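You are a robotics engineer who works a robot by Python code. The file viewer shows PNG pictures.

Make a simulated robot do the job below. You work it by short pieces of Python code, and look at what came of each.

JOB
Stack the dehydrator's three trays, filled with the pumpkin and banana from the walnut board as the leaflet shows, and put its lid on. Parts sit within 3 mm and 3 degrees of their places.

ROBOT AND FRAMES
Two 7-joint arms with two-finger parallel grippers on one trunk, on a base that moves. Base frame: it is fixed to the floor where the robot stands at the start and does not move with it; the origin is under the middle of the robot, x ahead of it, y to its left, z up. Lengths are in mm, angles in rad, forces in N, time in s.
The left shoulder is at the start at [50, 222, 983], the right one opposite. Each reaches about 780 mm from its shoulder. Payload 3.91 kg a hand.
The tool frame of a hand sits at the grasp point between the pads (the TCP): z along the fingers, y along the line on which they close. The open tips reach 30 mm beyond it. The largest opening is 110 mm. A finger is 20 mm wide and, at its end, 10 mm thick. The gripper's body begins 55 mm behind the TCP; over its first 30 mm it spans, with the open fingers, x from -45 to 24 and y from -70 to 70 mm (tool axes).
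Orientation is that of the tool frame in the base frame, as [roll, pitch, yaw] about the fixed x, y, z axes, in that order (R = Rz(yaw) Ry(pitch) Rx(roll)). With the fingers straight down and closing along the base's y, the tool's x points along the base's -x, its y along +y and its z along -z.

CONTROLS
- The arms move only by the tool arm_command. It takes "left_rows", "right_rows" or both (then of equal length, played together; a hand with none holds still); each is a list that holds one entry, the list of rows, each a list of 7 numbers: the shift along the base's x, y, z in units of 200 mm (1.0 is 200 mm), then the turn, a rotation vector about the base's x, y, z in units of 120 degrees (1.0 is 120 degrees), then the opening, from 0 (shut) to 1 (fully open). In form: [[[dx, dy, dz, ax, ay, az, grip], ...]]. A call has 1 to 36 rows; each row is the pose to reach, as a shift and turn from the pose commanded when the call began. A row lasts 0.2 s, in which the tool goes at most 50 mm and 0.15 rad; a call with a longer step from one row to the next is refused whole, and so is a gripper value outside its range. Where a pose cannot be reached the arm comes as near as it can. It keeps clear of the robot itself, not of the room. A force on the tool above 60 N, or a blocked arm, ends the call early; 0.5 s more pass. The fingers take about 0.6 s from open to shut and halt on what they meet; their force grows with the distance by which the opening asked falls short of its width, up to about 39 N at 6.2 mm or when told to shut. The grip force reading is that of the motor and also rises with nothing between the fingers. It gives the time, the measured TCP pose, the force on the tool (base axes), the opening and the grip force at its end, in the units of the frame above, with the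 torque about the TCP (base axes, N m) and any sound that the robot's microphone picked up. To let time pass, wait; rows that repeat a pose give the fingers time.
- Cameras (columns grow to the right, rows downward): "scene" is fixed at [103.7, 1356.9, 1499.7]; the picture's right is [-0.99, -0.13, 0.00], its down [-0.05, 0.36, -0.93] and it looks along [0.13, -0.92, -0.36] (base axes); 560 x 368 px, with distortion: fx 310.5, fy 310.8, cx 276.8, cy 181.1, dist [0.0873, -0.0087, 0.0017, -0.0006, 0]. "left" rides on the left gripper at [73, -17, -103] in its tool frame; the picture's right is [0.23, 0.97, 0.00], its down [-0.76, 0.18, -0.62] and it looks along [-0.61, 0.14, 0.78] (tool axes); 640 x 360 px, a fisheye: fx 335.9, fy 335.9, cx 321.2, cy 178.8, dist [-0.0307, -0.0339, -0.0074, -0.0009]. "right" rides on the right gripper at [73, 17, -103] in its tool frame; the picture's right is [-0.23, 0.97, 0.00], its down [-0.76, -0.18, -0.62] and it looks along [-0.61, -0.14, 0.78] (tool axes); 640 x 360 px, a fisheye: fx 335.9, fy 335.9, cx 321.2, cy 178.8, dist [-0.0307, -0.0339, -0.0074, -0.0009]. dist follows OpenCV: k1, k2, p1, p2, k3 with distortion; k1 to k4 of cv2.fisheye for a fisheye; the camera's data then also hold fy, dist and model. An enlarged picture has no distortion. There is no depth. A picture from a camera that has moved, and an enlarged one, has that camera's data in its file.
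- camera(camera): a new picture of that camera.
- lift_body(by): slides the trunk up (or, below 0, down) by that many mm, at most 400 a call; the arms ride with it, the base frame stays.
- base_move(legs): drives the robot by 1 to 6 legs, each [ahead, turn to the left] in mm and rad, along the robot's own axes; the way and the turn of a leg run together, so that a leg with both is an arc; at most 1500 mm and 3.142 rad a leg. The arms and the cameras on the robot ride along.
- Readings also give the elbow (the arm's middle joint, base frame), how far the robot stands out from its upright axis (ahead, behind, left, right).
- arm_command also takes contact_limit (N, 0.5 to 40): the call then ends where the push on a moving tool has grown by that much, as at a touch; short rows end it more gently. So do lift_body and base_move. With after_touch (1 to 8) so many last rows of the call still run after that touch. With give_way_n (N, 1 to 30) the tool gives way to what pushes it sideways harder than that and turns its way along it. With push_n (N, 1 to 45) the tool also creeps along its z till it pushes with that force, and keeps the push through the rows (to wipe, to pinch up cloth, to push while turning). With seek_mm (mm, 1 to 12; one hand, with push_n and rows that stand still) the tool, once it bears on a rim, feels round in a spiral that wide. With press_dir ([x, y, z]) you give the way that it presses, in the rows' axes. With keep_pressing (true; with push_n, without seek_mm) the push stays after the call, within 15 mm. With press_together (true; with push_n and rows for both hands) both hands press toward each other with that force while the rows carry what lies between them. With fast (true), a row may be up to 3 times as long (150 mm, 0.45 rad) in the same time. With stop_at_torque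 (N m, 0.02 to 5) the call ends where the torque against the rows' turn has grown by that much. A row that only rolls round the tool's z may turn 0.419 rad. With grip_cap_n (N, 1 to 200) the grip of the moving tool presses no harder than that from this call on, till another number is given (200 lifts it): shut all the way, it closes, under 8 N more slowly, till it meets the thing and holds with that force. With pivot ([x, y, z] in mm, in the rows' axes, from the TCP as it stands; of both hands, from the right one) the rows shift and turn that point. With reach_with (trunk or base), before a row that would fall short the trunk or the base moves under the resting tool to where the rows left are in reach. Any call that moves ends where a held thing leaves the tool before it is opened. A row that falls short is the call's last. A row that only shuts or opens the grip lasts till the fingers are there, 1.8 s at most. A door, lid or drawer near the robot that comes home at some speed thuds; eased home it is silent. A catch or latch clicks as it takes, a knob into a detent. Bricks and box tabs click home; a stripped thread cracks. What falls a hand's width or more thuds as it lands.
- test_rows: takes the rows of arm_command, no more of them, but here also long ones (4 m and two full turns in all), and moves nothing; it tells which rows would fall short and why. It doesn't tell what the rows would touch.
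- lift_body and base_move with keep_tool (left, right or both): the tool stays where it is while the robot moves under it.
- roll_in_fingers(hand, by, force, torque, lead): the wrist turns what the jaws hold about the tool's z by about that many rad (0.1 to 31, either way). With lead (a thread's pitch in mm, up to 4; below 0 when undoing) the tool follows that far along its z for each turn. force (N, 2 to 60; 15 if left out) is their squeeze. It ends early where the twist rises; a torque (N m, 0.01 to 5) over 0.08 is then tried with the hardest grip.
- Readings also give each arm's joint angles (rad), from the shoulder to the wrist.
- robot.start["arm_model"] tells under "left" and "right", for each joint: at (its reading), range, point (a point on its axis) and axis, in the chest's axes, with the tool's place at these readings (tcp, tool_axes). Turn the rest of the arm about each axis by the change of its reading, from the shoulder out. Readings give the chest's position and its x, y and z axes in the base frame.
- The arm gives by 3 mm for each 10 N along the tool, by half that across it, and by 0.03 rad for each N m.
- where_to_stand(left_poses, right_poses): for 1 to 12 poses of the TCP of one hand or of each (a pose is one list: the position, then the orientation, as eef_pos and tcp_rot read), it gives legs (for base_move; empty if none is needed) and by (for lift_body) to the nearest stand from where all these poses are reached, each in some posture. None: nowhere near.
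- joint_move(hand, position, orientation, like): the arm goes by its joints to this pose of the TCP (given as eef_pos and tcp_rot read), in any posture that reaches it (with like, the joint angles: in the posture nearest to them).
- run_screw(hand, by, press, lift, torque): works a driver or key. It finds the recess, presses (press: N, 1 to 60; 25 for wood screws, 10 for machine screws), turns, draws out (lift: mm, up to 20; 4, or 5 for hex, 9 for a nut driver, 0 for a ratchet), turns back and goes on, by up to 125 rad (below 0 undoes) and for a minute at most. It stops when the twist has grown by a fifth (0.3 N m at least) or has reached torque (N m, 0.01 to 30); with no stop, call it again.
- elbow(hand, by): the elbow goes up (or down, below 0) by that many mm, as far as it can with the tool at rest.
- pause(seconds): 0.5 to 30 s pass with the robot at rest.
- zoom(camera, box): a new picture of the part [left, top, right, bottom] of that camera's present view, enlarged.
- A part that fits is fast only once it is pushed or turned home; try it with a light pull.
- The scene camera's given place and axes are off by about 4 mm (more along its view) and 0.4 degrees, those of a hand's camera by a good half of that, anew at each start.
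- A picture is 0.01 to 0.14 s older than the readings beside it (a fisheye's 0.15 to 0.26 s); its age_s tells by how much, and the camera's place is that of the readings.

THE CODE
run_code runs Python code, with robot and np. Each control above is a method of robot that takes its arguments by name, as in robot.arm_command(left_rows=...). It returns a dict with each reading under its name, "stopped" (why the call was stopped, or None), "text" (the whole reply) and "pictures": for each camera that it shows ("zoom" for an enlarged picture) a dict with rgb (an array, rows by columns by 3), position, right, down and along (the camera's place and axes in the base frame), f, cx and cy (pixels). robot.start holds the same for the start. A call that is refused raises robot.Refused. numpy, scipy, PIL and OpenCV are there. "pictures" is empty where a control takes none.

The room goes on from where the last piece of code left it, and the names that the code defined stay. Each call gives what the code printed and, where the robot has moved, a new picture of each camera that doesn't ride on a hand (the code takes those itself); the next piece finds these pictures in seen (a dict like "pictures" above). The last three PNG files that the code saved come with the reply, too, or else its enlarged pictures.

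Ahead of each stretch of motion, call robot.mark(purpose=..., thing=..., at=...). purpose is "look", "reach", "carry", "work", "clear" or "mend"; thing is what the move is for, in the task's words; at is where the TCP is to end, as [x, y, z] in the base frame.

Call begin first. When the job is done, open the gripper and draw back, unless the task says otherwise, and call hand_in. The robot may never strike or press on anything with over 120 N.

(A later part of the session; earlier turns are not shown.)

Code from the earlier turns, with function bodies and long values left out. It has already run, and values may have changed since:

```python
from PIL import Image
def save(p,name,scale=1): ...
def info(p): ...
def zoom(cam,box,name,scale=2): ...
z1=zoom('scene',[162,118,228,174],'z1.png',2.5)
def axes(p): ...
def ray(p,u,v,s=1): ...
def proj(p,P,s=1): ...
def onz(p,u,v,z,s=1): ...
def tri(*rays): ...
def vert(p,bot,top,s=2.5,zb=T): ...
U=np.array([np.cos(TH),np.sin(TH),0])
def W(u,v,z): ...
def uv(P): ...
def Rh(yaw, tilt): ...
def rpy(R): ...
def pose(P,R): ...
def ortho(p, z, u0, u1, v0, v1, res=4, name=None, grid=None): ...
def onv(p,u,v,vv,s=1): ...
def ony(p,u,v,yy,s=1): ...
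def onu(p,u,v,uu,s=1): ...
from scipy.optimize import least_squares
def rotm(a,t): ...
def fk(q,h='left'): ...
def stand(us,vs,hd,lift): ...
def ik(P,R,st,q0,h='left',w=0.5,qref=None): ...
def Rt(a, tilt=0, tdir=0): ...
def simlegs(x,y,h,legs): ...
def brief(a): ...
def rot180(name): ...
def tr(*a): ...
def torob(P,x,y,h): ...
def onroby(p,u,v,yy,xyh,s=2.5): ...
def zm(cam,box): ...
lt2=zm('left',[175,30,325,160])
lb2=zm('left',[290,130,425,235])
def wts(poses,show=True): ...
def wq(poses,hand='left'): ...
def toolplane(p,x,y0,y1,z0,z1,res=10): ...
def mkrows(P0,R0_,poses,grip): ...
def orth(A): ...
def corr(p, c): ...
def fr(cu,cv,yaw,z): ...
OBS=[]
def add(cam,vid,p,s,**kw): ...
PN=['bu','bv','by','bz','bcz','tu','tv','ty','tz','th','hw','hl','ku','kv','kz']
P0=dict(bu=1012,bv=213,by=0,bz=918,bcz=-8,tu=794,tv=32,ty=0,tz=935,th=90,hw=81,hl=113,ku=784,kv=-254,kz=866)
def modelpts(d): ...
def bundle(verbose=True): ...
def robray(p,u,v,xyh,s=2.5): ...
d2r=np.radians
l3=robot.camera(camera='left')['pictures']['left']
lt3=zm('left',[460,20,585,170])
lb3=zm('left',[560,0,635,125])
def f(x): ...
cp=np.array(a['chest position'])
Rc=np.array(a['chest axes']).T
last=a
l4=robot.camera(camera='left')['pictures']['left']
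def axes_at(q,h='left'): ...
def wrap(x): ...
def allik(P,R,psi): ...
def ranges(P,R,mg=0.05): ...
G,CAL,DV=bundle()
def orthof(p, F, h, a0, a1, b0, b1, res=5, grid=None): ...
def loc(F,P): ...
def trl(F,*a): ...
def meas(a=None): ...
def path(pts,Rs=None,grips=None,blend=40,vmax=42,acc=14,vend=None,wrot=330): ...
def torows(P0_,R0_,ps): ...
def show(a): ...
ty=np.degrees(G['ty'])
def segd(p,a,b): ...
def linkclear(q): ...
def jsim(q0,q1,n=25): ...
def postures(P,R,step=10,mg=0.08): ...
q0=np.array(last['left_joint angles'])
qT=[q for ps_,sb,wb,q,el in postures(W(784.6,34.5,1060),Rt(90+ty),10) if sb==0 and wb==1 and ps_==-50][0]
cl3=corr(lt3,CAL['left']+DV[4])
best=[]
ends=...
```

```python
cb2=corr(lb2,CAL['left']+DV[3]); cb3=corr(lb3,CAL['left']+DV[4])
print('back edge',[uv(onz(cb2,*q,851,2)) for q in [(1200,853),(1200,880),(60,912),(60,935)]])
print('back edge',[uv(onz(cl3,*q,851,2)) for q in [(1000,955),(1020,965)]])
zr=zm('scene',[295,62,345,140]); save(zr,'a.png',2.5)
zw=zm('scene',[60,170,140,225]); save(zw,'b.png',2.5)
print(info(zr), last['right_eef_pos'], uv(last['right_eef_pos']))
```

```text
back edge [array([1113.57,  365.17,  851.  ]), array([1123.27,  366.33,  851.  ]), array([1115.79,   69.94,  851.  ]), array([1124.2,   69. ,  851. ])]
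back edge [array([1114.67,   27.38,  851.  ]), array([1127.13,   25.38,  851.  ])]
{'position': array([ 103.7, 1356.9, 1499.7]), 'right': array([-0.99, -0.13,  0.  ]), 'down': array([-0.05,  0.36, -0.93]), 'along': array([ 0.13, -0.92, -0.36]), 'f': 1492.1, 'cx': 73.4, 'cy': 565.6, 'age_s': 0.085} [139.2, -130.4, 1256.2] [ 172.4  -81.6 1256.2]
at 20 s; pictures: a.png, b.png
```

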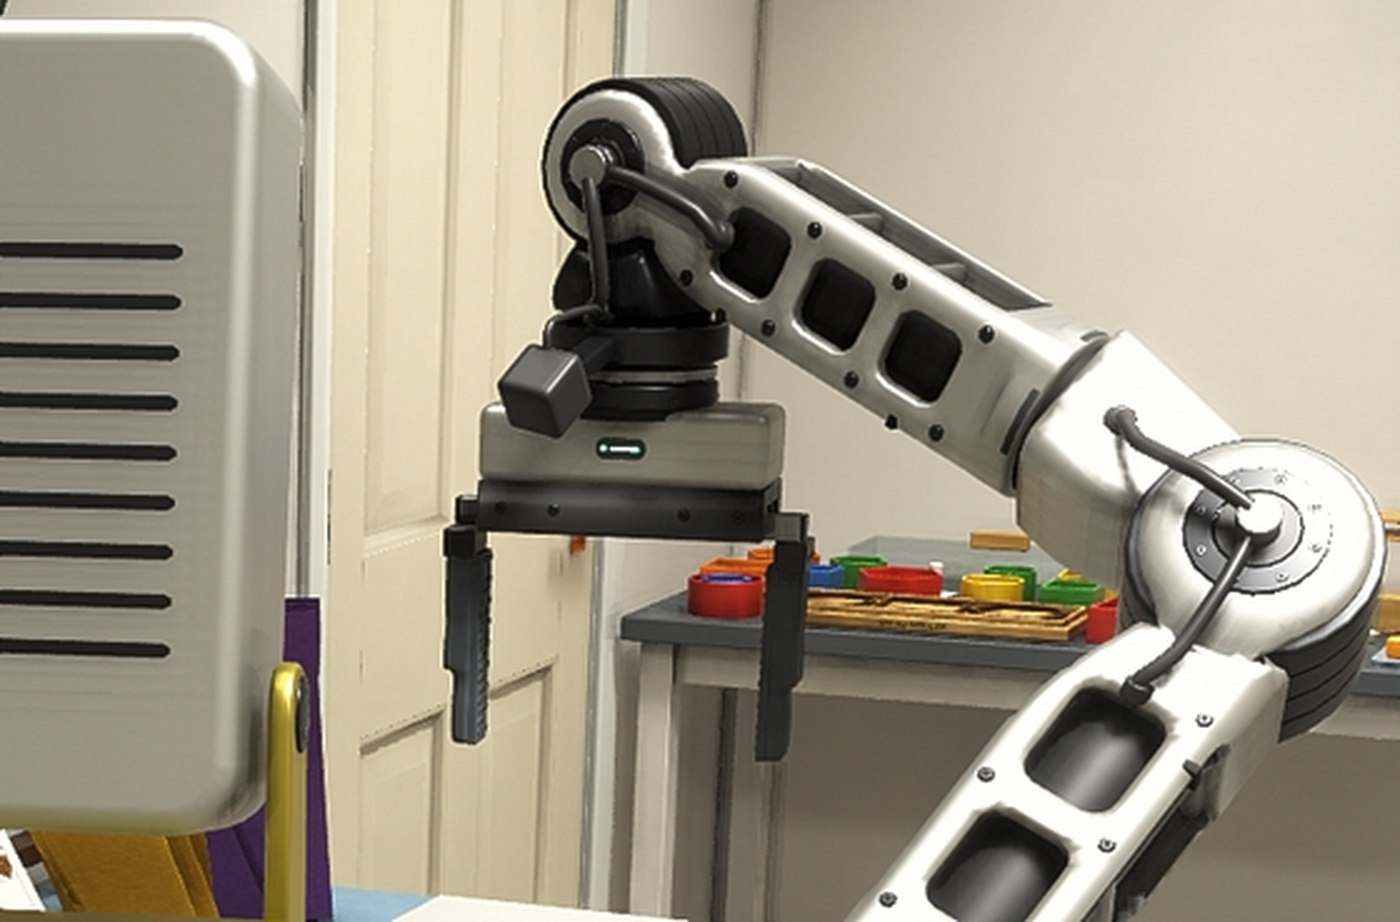

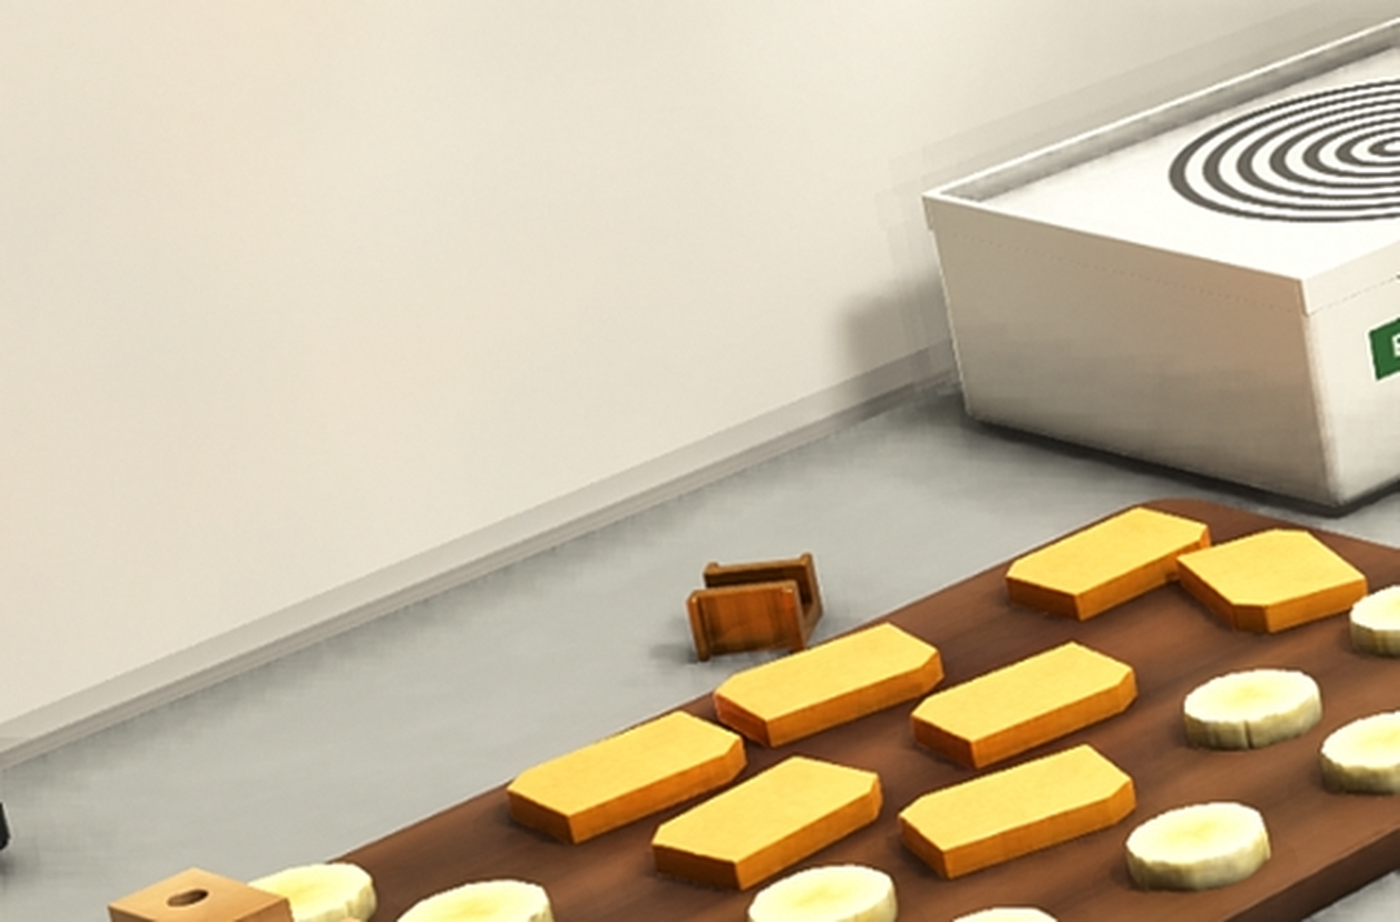

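```python
OB=[]
for vv in np.arange(25,-400,-15):
    for t in np.linspace(0,1,16): OB.append([466+t*156,vv,850+t*262])
for vv in np.arange(-36,-470,-15):
    for t in np.linspace(0,1,16): OB.append([890+t*155,vv,850+t*268])
for q in [(569,191),(505,191),(569,110),(505,110)]: OB.append([q[0],q[1],982])
OB=np.array(OB,float)
def handpts(op=110):
    h=op/2
    return np.array([[x,y,z] for x in (-12,12) for y in (-h-10,h+10) for z in (30,)]+[[x,y,z] for x in (-12,12) for y in (-h-16,h+16) for z in (0,-55)]+[[x,y,z] for x in (-45,24) for y in (-59,59) for z in (-55,-100)]+[[x,y,z] for x in (55,98) for y in (-38,2) for z in (-90,-130)],float)
def handsim(qa,qb,op=110,n=25):
    um=0;cl=1e9;zm_=1e9
    for t in np.linspace(0,1,n):
        p,R,_=fk(qa+(qb-qa)*t); H=uv(cp+(p+handpts(op)@R.T)@Rc.T); um=max(um,H[:,0].max()); zm_=min(zm_,H[:,2].min())
        cl=min(cl,np.linalg.norm(H[:,None]-OB[None],axis=2).min())
    return dict(wall=round(um),leaf=round(cl),zmin=round(zm_))
def pick(P,R,psi,sb=0,wb=1):
    return [q for s_,w_,q,el in allik(P,R,d2r(psi)) if (s_,w_)==(sb,wb)][0]
for P1,a1,ps1 in [(W(1010,80,1060),0,120),(W(1010,80,1060),30,120),(W(1005,80,1090),0,110),(W(1000,70,1100),0,110),(W(990,70,1100),0,100),(W(1000,60,1120),0,110),(W(1010,90,1110),0,110)]:
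    q1=pick(P1,Rt(a1),ps1); print(uv(P1),a1,ps1,q1,jsim(q0,q1)[0],handsim(q0,q1))
    for P2,ps2 in [(W(1001,150,1090),-100),(W(990,150,1120),-90),(W(1001,140,1130),-90)]:
        q2=pick(P2,Rt(90),ps2); print('    ',uv(P2),q2,jsim(q1,q2)[0],handsim(q1,q2))
```

```text
[1010.   80. 1060.] 0 120 [ 1.98  1.41 -1.41  0.69  1.15 -1.97  0.62] {'dev': 162, 'sink': 0, 'clear': 35, 'elmin': 1144, 'umax': 1010} {'wall': 1055, 'leaf': 18, 'zmin': 1030}
     [1001.  150. 1090.] [ 1.87  0.81  1.07  0.86 -1.55 -1.92  1.27] {'dev': 158, 'sink': 0, 'clear': 58, 'elmin': 1144, 'umax': 1050} {'wall': 1118, 'leaf': 36, 'zmin': 1030}
     [ 990.  150. 1120.] [ 2.03  0.75  1.09  0.86 -1.73 -1.9   1.27] {'dev': 151, 'sink': 0, 'clear': 58, 'elmin': 1144, 'umax': 1047} {'wall': 1114, 'leaf': 36, 'zmin': 1030}
     [1001.  140. 1130.] [ 2.08  0.8   1.06  0.7  -1.71 -1.92  1.37] {'dev': 116, 'sink': 0, 'clear': 59, 'elmin': 1144, 'umax': 1052} {'wall': 1119, 'leaf': 41, 'zmin': 1030}
[1010.   80. 1060.] 30 120 [ 1.98  1.41 -1.41  0.69  1.15 -1.97  1.14] {'dev': 162, 'sink': 0, 'clear': 35, 'elmin': 1144, 'umax': 1010} {'wall': 1079, 'leaf': 7, 'zmin': 1030}
     [1001.  150. 1090.] [ 1.87  0.81  1.07  0.86 -1.55 -1.92  1.27] {'dev': 158, 'sink': 0, 'clear': 58, 'elmin': 1144, 'umax': 1050} {'wall': 1121, 'leaf': 42, 'zmin': 1030}
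     [ 990.  150. 1120.] [ 2.03  0.75  1.09  0.86 -1.73 -1.9   1.27] {'dev': 151, 'sink': 0, 'clear': 58, 'elmin': 1144, 'umax': 1047} {'wall': 1117, 'leaf': 40, 'zmin': 1030}
     [1001.  140. 1130.] [ 2.08  0.8   1.06  0.7  -1.71 -1.92  1.37] {'dev': 116, 'sink': 0, 'clear': 59, 'elmin': 1144, 'umax': 1052} {'wall': 1123, 'leaf': 46, 'zmin': 1030}
[1005.   80. 1090.] 0 110 [ 2.47  1.35 -2.04  0.65  1.34 -1.96  0.62] {'dev': 147, 'sink': 0, 'clear': 59, 'elmin': 1174, 'umax': 1005} {'wall': 1050, 'leaf': 34, 'zmin': 1060}
     [1001.  150. 1090.] [ 1.87  0.81  1.07  0.86 -1.55 -1.92  1.27] {'dev': 211, 'sink': 0, 'clear': 66, 'elmin': 1174, 'umax': 1038} {'wall': 1109, 'leaf': 42, 'zmin': 1060}
     [ 990.  150. 1120.] [ 2.03  0.75  1.09  0.86 -1.73 -1.9   1.27] {'dev': 210, 'sink': 0, 'clear': 66, 'elmin': 1174, 'umax': 1030} {'wall': 1101, 'leaf': 42, 'zmin': 1060}
     [1001.  140. 1130.] [ 2.08  0.8   1.06  0.7  -1.71 -1.92  1.37] {'dev': 172, 'sink': 0, 'clear': 66, 'elmin': 1174, 'umax': 1038} {'wall': 1109, 'leaf': 46, 'zmin': 1060}
[1000.   70. 1100.] 0 110 [ 2.44  1.32 -2.    0.63  1.34 -1.98  0.64] {'dev': 144, 'sink': 0, 'clear': 58, 'elmin': 1180, 'umax': 1000} {'wall': 1045, 'leaf': 34, 'zmin': 1070}
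     [1001.  150. 1090.] [ 1.87  0.81  1.07  0.86 -1.55 -1.92  1.27] {'dev': 202, 'sink': 0, 'clear': 62, 'elmin': 1180, 'umax': 1036} {'wall': 1108, 'leaf': 34, 'zmin': 1060}
     [ 990.  150. 1120.] [ 2.03  0.75  1.09  0.86 -1.73 -1.9   1.27] {'dev': 209, 'sink': 0, 'clear': 62, 'elmin': 1180, 'umax': 1029} {'wall': 1100, 'leaf': 35, 'zmin': 1070}
     [1001.  140. 1130.] [ 2.08  0.8   1.06  0.7  -1.71 -1.92  1.37] {'dev': 171, 'sink': 0, 'clear': 62, 'elmin': 1180, 'umax': 1036} {'wall': 1107, 'leaf': 38, 'zmin': 1070}
[ 990.   70. 1100.] 0 100 [ 2.75  1.32 -2.47  0.75  1.53 -1.93  0.71] {'dev': 129, 'sink': 0, 'clear': 66, 'elmin': 1189, 'umax': 990} {'wall': 1035, 'leaf': 43, 'zmin': 1070}
     [1001.  150. 1090.] [ 1.87  0.81  1.07  0.86 -1.55 -1.92  1.27] {'dev': 255, 'sink': 0, 'clear': 66, 'elmin': 1182, 'umax': 1032} {'wall': 1105, 'leaf': 40, 'zmin': 1060}
     [ 990.  150. 1120.] [ 2.03  0.75  1.09  0.86 -1.73 -1.9   1.27] {'dev': 260, 'sink': 0, 'clear': 66, 'elmin': 1189, 'umax': 1022} {'wall': 1095, 'leaf': 41, 'zmin': 1070}
     [1001.  140. 1130.] [ 2.08  0.8   1.06  0.7  -1.71 -1.92  1.37] {'dev': 221, 'sink': 0, 'clear': 66, 'elmin': 1189, 'umax': 1030} {'wall': 1103, 'leaf': 42, 'zmin': 1070}
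[1000.   60. 1120.] 0 110 [ 2.38  1.21 -1.93  0.48  1.32 -1.99  0.58] {'dev': 148, 'sink': 0, 'clear': 61, 'elmin': 1198, 'umax': 1000} {'wall': 1045, 'leaf': 34, 'zmin': 1090}
     [1001.  150. 1090.] [ 1.87  0.81  1.07  0.86 -1.55 -1.92  1.27] {'dev': 164, 'sink': 0, 'clear': 61, 'elmin': 1182, 'umax': 1034} {'wall': 1105, 'leaf': 29, 'zmin': 1060}
     [ 990.  150. 1120.] [ 2.03  0.75  1.09  0.86 -1.73 -1.9   1.27] {'dev': 192, 'sink': 0, 'clear': 61, 'elmin': 1198, 'umax': 1026} {'wall': 1098, 'leaf': 31, 'zmin': 1090}
     [1001.  140. 1130.] [ 2.08  0.8   1.06  0.7  -1.71 -1.92  1.37] {'dev': 161, 'sink': 0, 'clear': 61, 'elmin': 1198, 'umax': 1032} {'wall': 1103, 'leaf': 31, 'zmin': 1090}
[1010.   90. 1110.] 0 110 [ 2.51  1.28 -2.07  0.53  1.32 -1.98  0.54] {'dev': 153, 'sink': 0, 'clear': 73, 'elmin': 1191, 'umax': 1010} {'wall': 1055, 'leaf': 44, 'zmin': 1080}
     [1001.  150. 1090.] [ 1.87  0.81  1.07  0.86 -1.55 -1.92  1.27] {'dev': 186, 'sink': 0, 'clear': 69, 'elmin': 1182, 'umax': 1035} {'wall': 1106, 'leaf': 50, 'zmin': 1060}
     [ 990.  150. 1120.] [ 2.03  0.75  1.09  0.86 -1.73 -1.9   1.27] {'dev': 207, 'sink': 0, 'clear': 78, 'elmin': 1191, 'umax': 1027} {'wall': 1098, 'leaf': 51, 'zmin': 1080}
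     [1001.  140. 1130.] [ 2.08  0.8   1.06  0.7  -1.71 -1.92  1.37] {'dev': 169, 'sink': 0, 'clear': 80, 'elmin': 1191, 'umax': 1034} {'wall': 1105, 'leaf': 55, 'zmin': 1080}
at 20 s; pictures: none, as the robot has not moved
```

```python
P1=W(1010,90,1110); q1=pick(P1,Rt(0),110)
robot.mark(purpose='look',thing="the dehydrator's rim",at=list(map(float,W(1001,140,1130))))
a=robot.joint_move(hand='left',position=list(map(float,P1)),orientation=rpy(Rt(0)),like=list(map(float,q1))); last=a; show(a); print(q1)
l5=robot.camera(camera='left')['pictures']['left']; save(l5,'l.png',2)
```

```text
t=22.2 stop=None tcp=[1010.78   90.63 1109.1 ] yaw=0.23 zdir=[-0.23 -0.09] F=[-0.66  0.1   0.7 ] M=[-0.02  0.02 -0.02] open=109.9 gf=0.0 q=[ 2.44  1.27 -1.95  0.48  1.26 -1.98  0.52] el=[ 771.  204. 1188.] chest=[ 254.05  248.66 1115.  ]
[ 2.51  1.28 -2.07  0.53  1.32 -1.98  0.54]
at 22 s; pictures: scene, l.png
```

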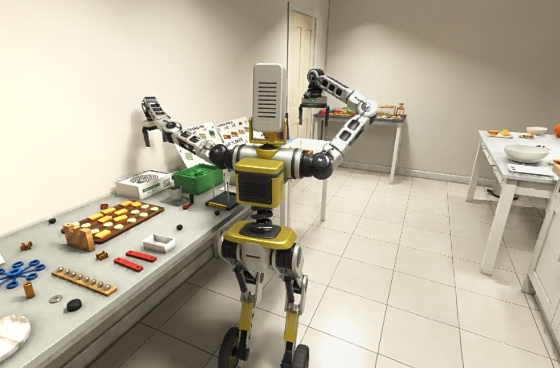

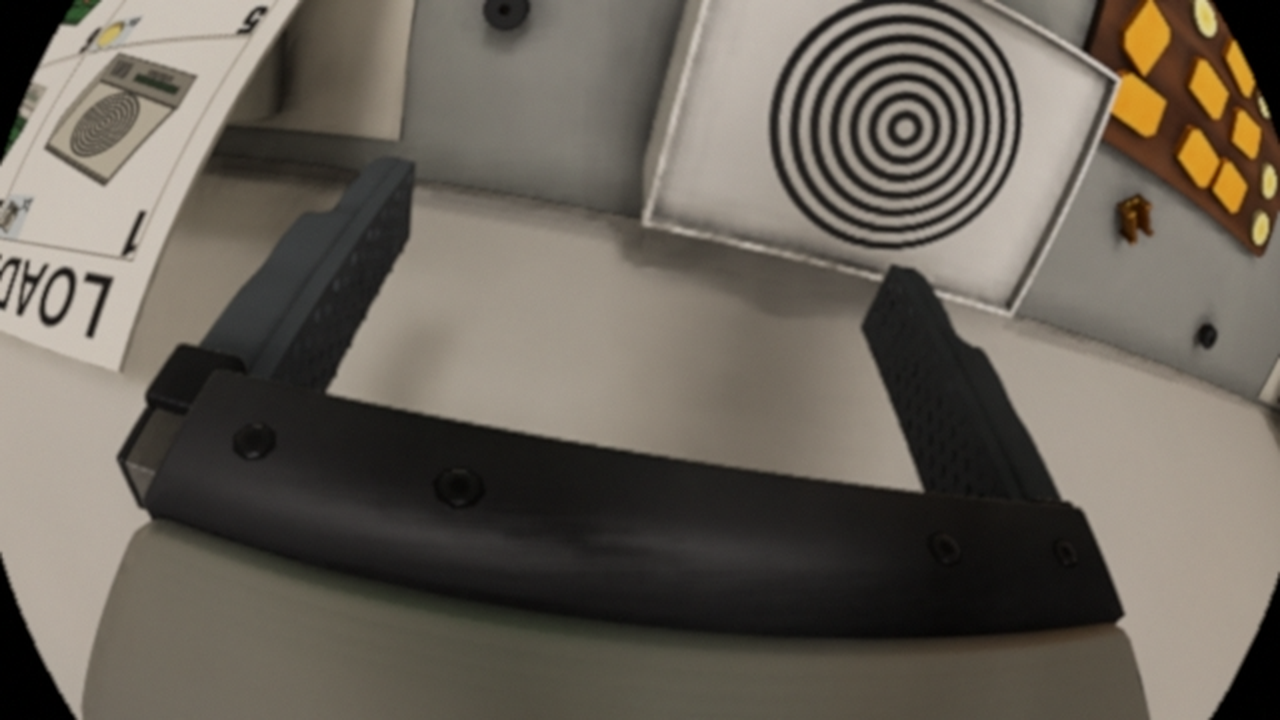

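```python
lb5=zm('left',[310,0,570,165]); save(lb5,'a.png',2)
READ={5:meas(a)}
q1m=np.array(a['left_joint angles']); P2=W(1001,140,1130); q2=pick(P2,Rt(90),-90)
cp=np.array(cp)-U*1.5
print(jsim(q1m,q2)[0],handsim(q1m,q2))
a=robot.joint_move(hand='left',position=list(map(float,P2)),orientation=rpy(Rt(90)),like=list(map(float,q2))); last=a; show(a); print(q2)
READ[6]=meas(a)
l6=robot.camera(camera='left')['pictures']['left']; save(l6,'l.png',2)
```

```text
{'dev': 157, 'sink': 0, 'clear': 79, 'elmin': 1190, 'umax': 1033} {'wall': 1104, 'leaf': 54, 'zmin': 1080}
t=27.8 stop=None tcp=[ 999.84  139.11 1129.3 ] yaw=89.80 zdir=[0.26 0.17] F=[ 0.98 -0.42 -0.3 ] M=[ 0.01 -0.02  0.07] open=109.9 gf=0.0 q=[ 2.1   0.81  1.04  0.67 -1.71 -1.92  1.39] el=[ 730.  109. 1218.] chest=[ 256.04  248.67 1111.  ]
[ 2.08  0.8   1.06  0.7  -1.71 -1.92  1.37]
at 28 s; pictures: scene, a.png, l.png
```

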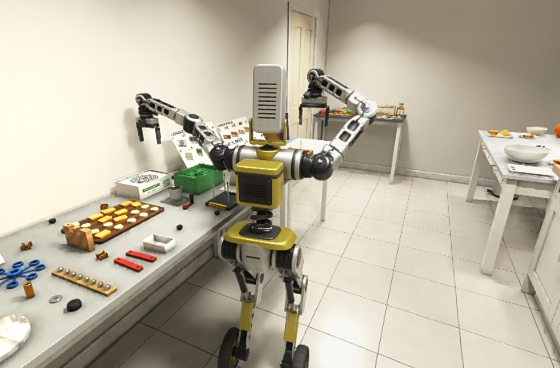

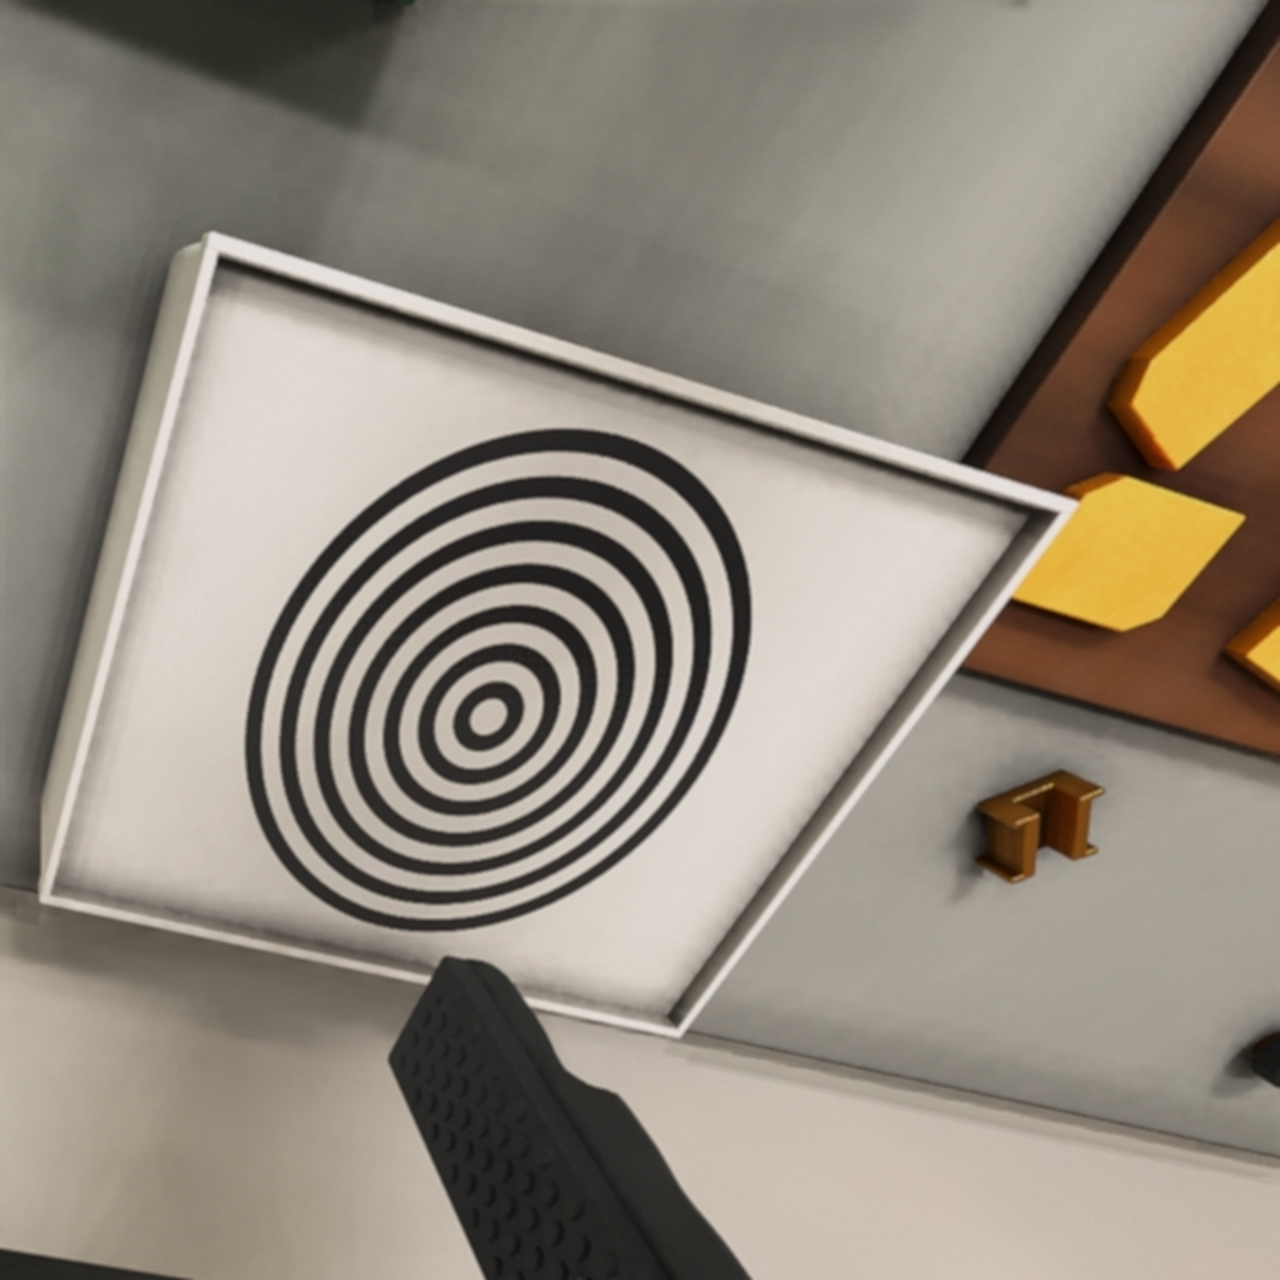

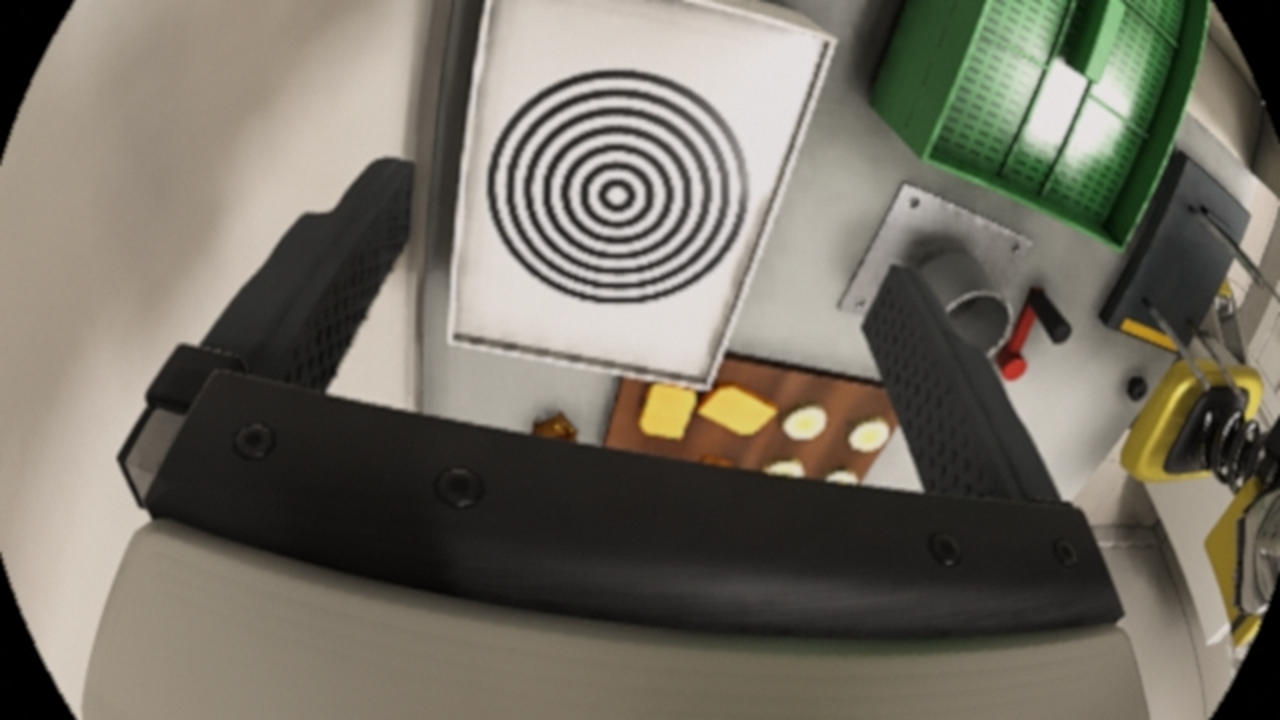

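```python
def zoomon(P,half,cam='left'):
    """enlarged picture round the 3D points P, with a margin in fisheye pixels"""
    p=robot.camera(camera=cam)['pictures'][cam]; q=proj(p,P); H,Wd=p['rgb'].shape[:2]
    box=[max(0,q[:,0].min()-half),max(0,q[:,1].min()-half),min(Wd,q[:,0].max()+half),min(H,q[:,1].max()+half)]
    return zm(cam,box)
lb6=zm('left',[190,0,450,200]); lt6=zm('left',[430,0,610,130])
save(lb6,'a.png',2); save(lt6,'b.png',2)
```

```text
at 28 s; pictures: a.png, b.png
```

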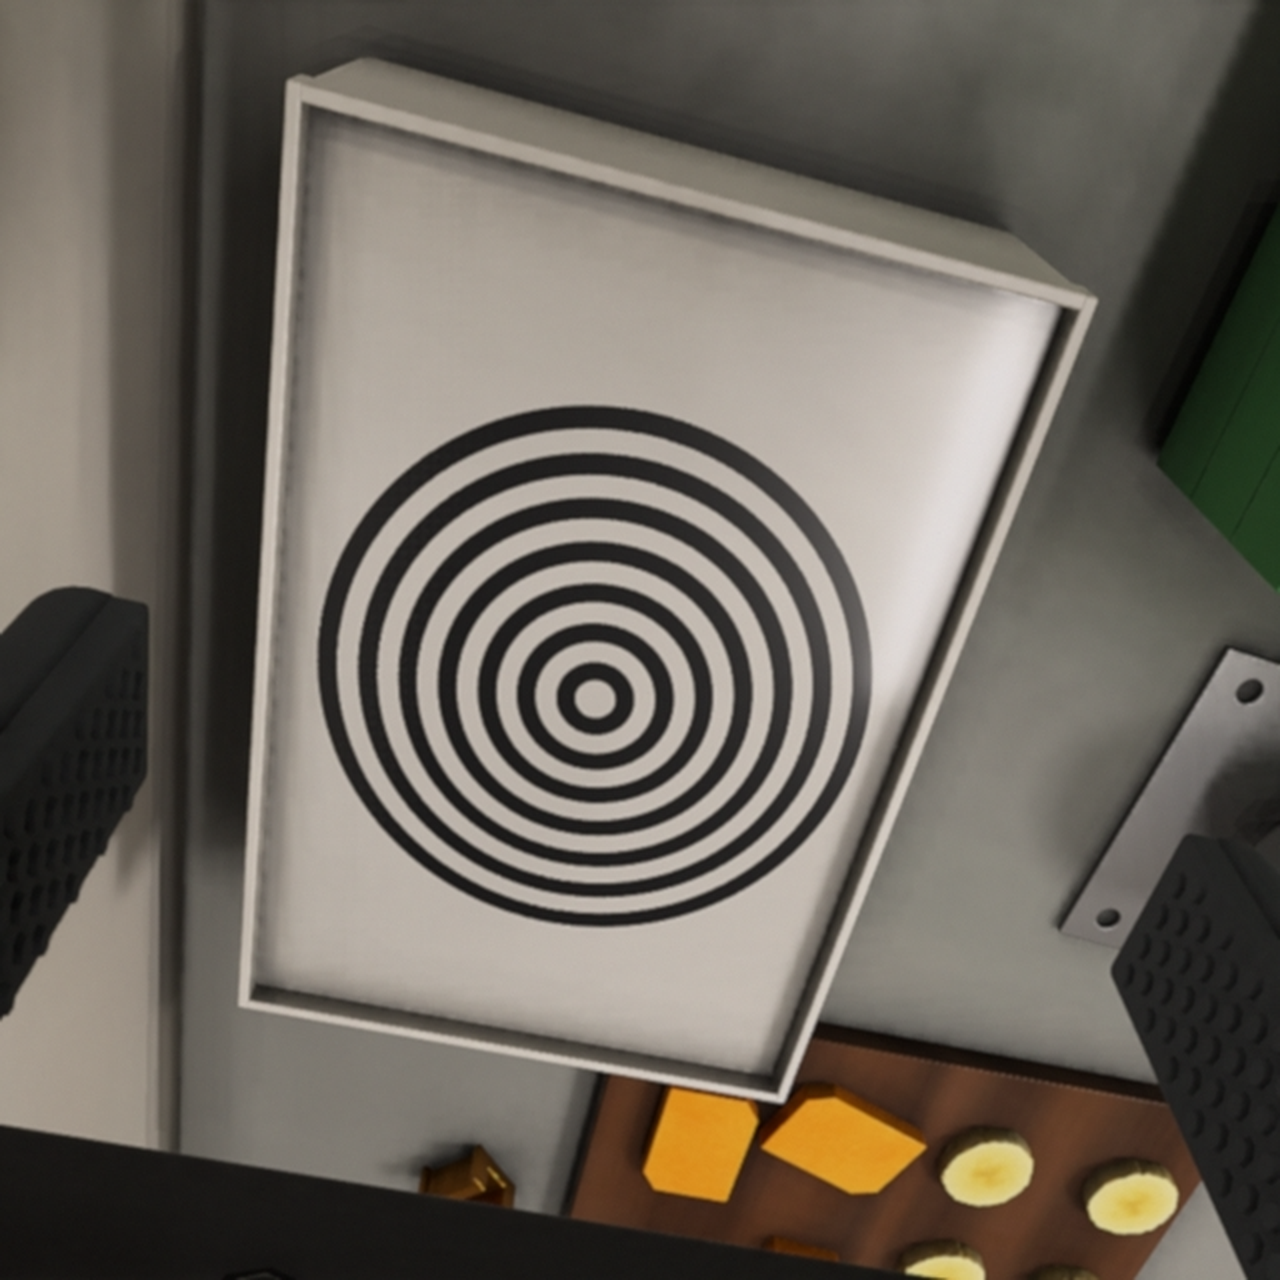

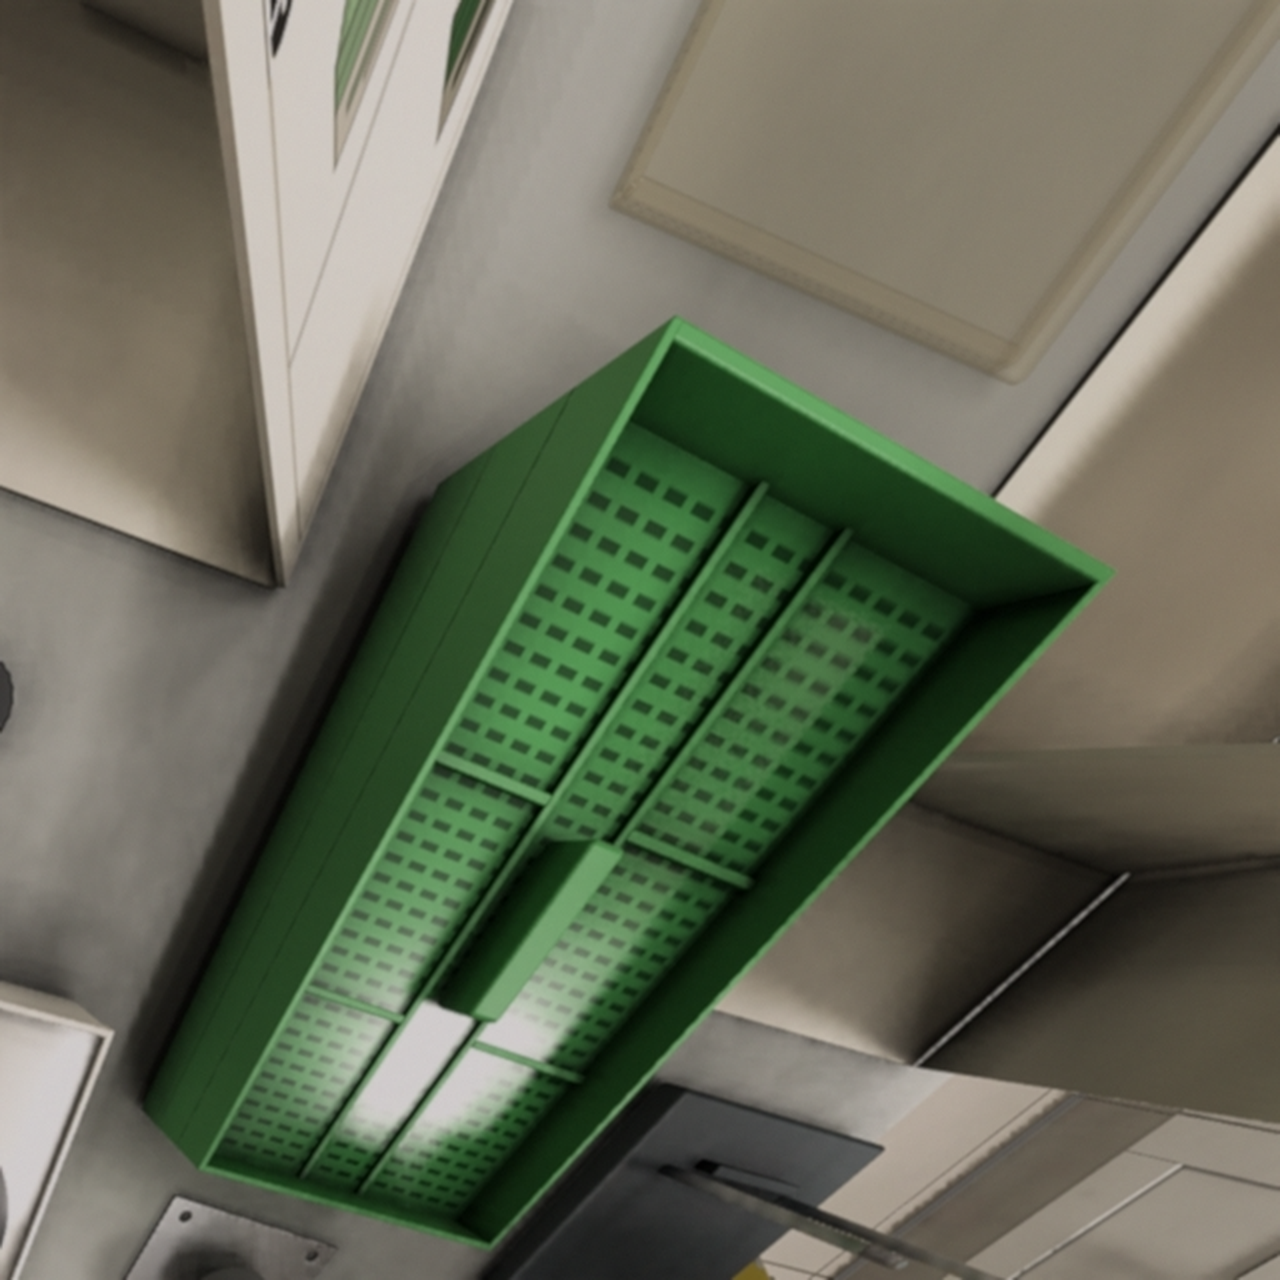

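```python
add('left',5,lb5,2,bFR=(207,234),bFL=(1078,503),bBL=(681,1036),bBR=(39,903),bC=(489,716))
add('left',6,lb6,2,bBR=(286,80),bFR=(1097,300),bFL=(786,1104),bBL=(239,1006),bC=(595,698),tBLb=(1158,462))
add('left',6,lt6,2,tBR=(676,317),tFR=(1113,573),tFL=(491,1247),tBL=(199,1169),tBLb=(145,1108),tBRb=(438,486),bFR=(113,1033))
def bundle(verbose=True,fix={'hw':80,'hl':110,'th':90},vs=np.array([.8]*3+[.0012]*3)):
    cams=['scene','left','right']; vids=sorted({o[1] for o in OBS if o[0]!='scene'}); n=len(PN)
    sig={'scene':np.array([4,4,8,.007,.007,.007]),'left':np.array([2.2]*3+[.004]*3),'right':np.array([2.2]*3+[.004]*3)}
    def un(x):
        d=dict(zip(PN,x[:n])); C={c:x[n+6*i:n+6*i+6]*sig[c] for i,c in enumerate(cams)}
        D={v:x[n+18+6*i:n+24+6*i]*vs for i,v in enumerate(vids)}; D[0]=np.zeros(6); return d,C,D
    def f(x):
        d,C,D=un(x); m=modelpts(d); res=[]; cache={}
        for cam,vid,p,s,k,q in OBS:
            if id(p) not in cache: cache[id(p)]=corr(p,C[cam]+D[vid])
            res+=list((proj(cache[id(p)],m[k],s)[0]-q)/1.3)
        return np.r_[res,x[n:],[(d[k]-v)/0.05 for k,v in fix.items()]]
    s=least_squares(f,np.r_[[P0[k] for k in PN],np.zeros(18+6*len(vids))],x_scale='jac')
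    d,C,D=un(s.x); sd=np.sqrt(np.diag(np.linalg.inv(s.jac.T@s.jac)))
    if verbose:
        print(' '.join(f"{k}={d[k]:.4f}±{e:.4f}" if k.endswith('y') else f"{k}={d[k]:.2f}±{e:.2f}" for k,e in zip(PN,sd)))
        for i,c in enumerate(cams): print(c,C[c][:3],C[c][3:]*1000,'sd',(sd[n+6*i:n+6*i+6]*sig[c])*[1,1,1,1000,1000,1000])
        for v in vids: print('  view',v,D[v][:3],D[v][3:]*1000)
        rr=s.fun[:2*len(OBS)].reshape(-1,2)*1.3; print('cost',2*s.cost,'n',2*len(OBS),'rms px',np.sqrt((rr**2).mean()),[(o[1],o[4],np.round(e,1)) for o,e in zip(OBS,rr) if np.abs(e).max()>2.5])
    return d,C,D
G,CAL,DV=bundle(fix={})
G,CAL,DV=bundle()
```

```text
bu=1002.50±0.70 bv=212.31±0.66 by=0.0053±0.0015 bz=928.63±1.73 bcz=-7.56±0.23 tu=785.70±0.60 tv=35.28±0.62 ty=-0.0244±0.0014 tz=946.18±1.70 th=89.42±0.27 hw=79.63±0.14 hl=109.73±0.18 ku=773.83±1.09 kv=-242.90±1.39 kz=882.54±2.08
scene [ 0.68 -2.51 -4.01] [ 6.86 -3.65 -3.71] sd [2.56 2.63 2.76 1.35 1.51 1.19]
left [-3.75  1.25  0.75] [-4.29  1.4  -0.94] sd [0.61 1.11 1.3  1.04 1.06 1.2 ]
right [-0.38 -2.07 -0.34] [-3.99 -0.24  3.27] sd [1.11 1.32 1.39 1.77 1.83 1.69]
  view 1 [-0.05 -0.27 -0.04] [-0.36 -0.02  0.29]
  view 2 [-0.39  0.72 -0.59] [-0.1  -0.58 -2.2 ]
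  view 3 [0.36 0.62 0.64] [-1.68  0.9   0.94]
  view 4 [-0.22  0.6  -0.64] [-0.44  0.16 -0.01]
  view 5 [ 0.08 -2.06  0.7 ] [ 1.73 -1.78  1.17]
  view 6 [-0.33  0.28 -0.02] [0.11 1.42 0.01]
cost 152.7636987990435 n 140 rms px 1.1911318056705933 [(1, 'tFL', array([ 2.5, -1.9])), (6, 'tFL', array([-1.3,  2.7])), (6, 'tBLb', array([-2.9,  1.6]))]
bu=1003.50±0.53 bv=212.17±0.66 by=0.0050±0.0015 bz=927.44±1.62 bcz=-7.58±0.23 tu=785.98±0.58 tv=34.66±0.54 ty=-0.0248±0.0014 tz=945.09±1.60 th=89.98±0.05 hw=79.94±0.04 hl=110.03±0.04 ku=774.11±1.08 kv=-244.50±1.18 kz=881.05±1.96
scene [ 2.   -1.66 -8.45] [ 6.66 -3.6  -3.46] sd [2.52 2.61 1.81 1.35 1.5  1.17]
left [-4.31  1.02  0.61] [-4.54  1.37 -0.68] sd [0.56 1.11 1.3  1.04 1.06 1.2 ]
right [-0.45 -2.43 -0.8 ] [-3.98 -0.29  3.36] sd [1.11 1.31 1.37 1.75 1.83 1.69]
  view 1 [-0.06 -0.32 -0.11] [-0.36 -0.03  0.3 ]
  view 2 [ 0.08  0.65 -0.57] [-0.19 -0.13 -2.09]
  view 3 [0.58 0.67 0.29] [-1.56  1.    1.06]
  view 4 [-0.58  0.74 -0.73] [-0.52  0.15 -0.04]
  view 5 [-0.04 -1.69  1.26] [ 1.39 -2.12  1.14]
  view 6 [-0.6  -0.22 -0.16] [ 0.48  1.22 -0.13]
cost 162.76016592325112 n 140 rms px 1.2209830975134504 [(1, 'tFL', array([ 2.6, -2. ])), (1, 'tBL', array([-1.2,  2.5])), (2, 'bC', array([2.8, 0.9])), (4, 'tFLb', array([-2.6, -1. ])), (5, 'bFR', array([ 2.5, -0.3])), (5, 'bBL', array([-2.9, -0.4])), (6, 'tFL', array([-1. ,  2.8])), (6, 'tBLb', array([-3.1,  1.3]))]
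at 28 s; pictures: none, as the robot has not moved
```

```python
fa=zm('left',[170,65,230,135]); fb=zm('left',[415,120,475,190])
def gam(p,name,s=2,g=0.55):
    im=(255*(np.asarray(p['rgb'])/255.)**g).astype(np.uint8); Image.fromarray(im).resize((im.shape[1]*s,im.shape[0]*s),Image.LANCZOS).save(name)
gam(fa,'a.png'); gam(fb,'b.png')
for p,(P_,R_) in ((l5,READ[5]),(l6,READ[6])):
    print(R_.T@(p['position']-P_), (axes(p)@R_).round(4).tolist())
```

```text
[  72.41  -17.61 -104.78] [[0.2264, 0.9741, -0.0002], [-0.7601, 0.1765, -0.6254], [-0.6091, 0.1418, 0.7803]]
[  73.39  -19.27 -103.13] [[0.2289, 0.9734, 0.0009], [-0.7626, 0.1798, -0.6214], [-0.6052, 0.1415, 0.7835]]
at 28 s; pictures: a.png, b.png
```

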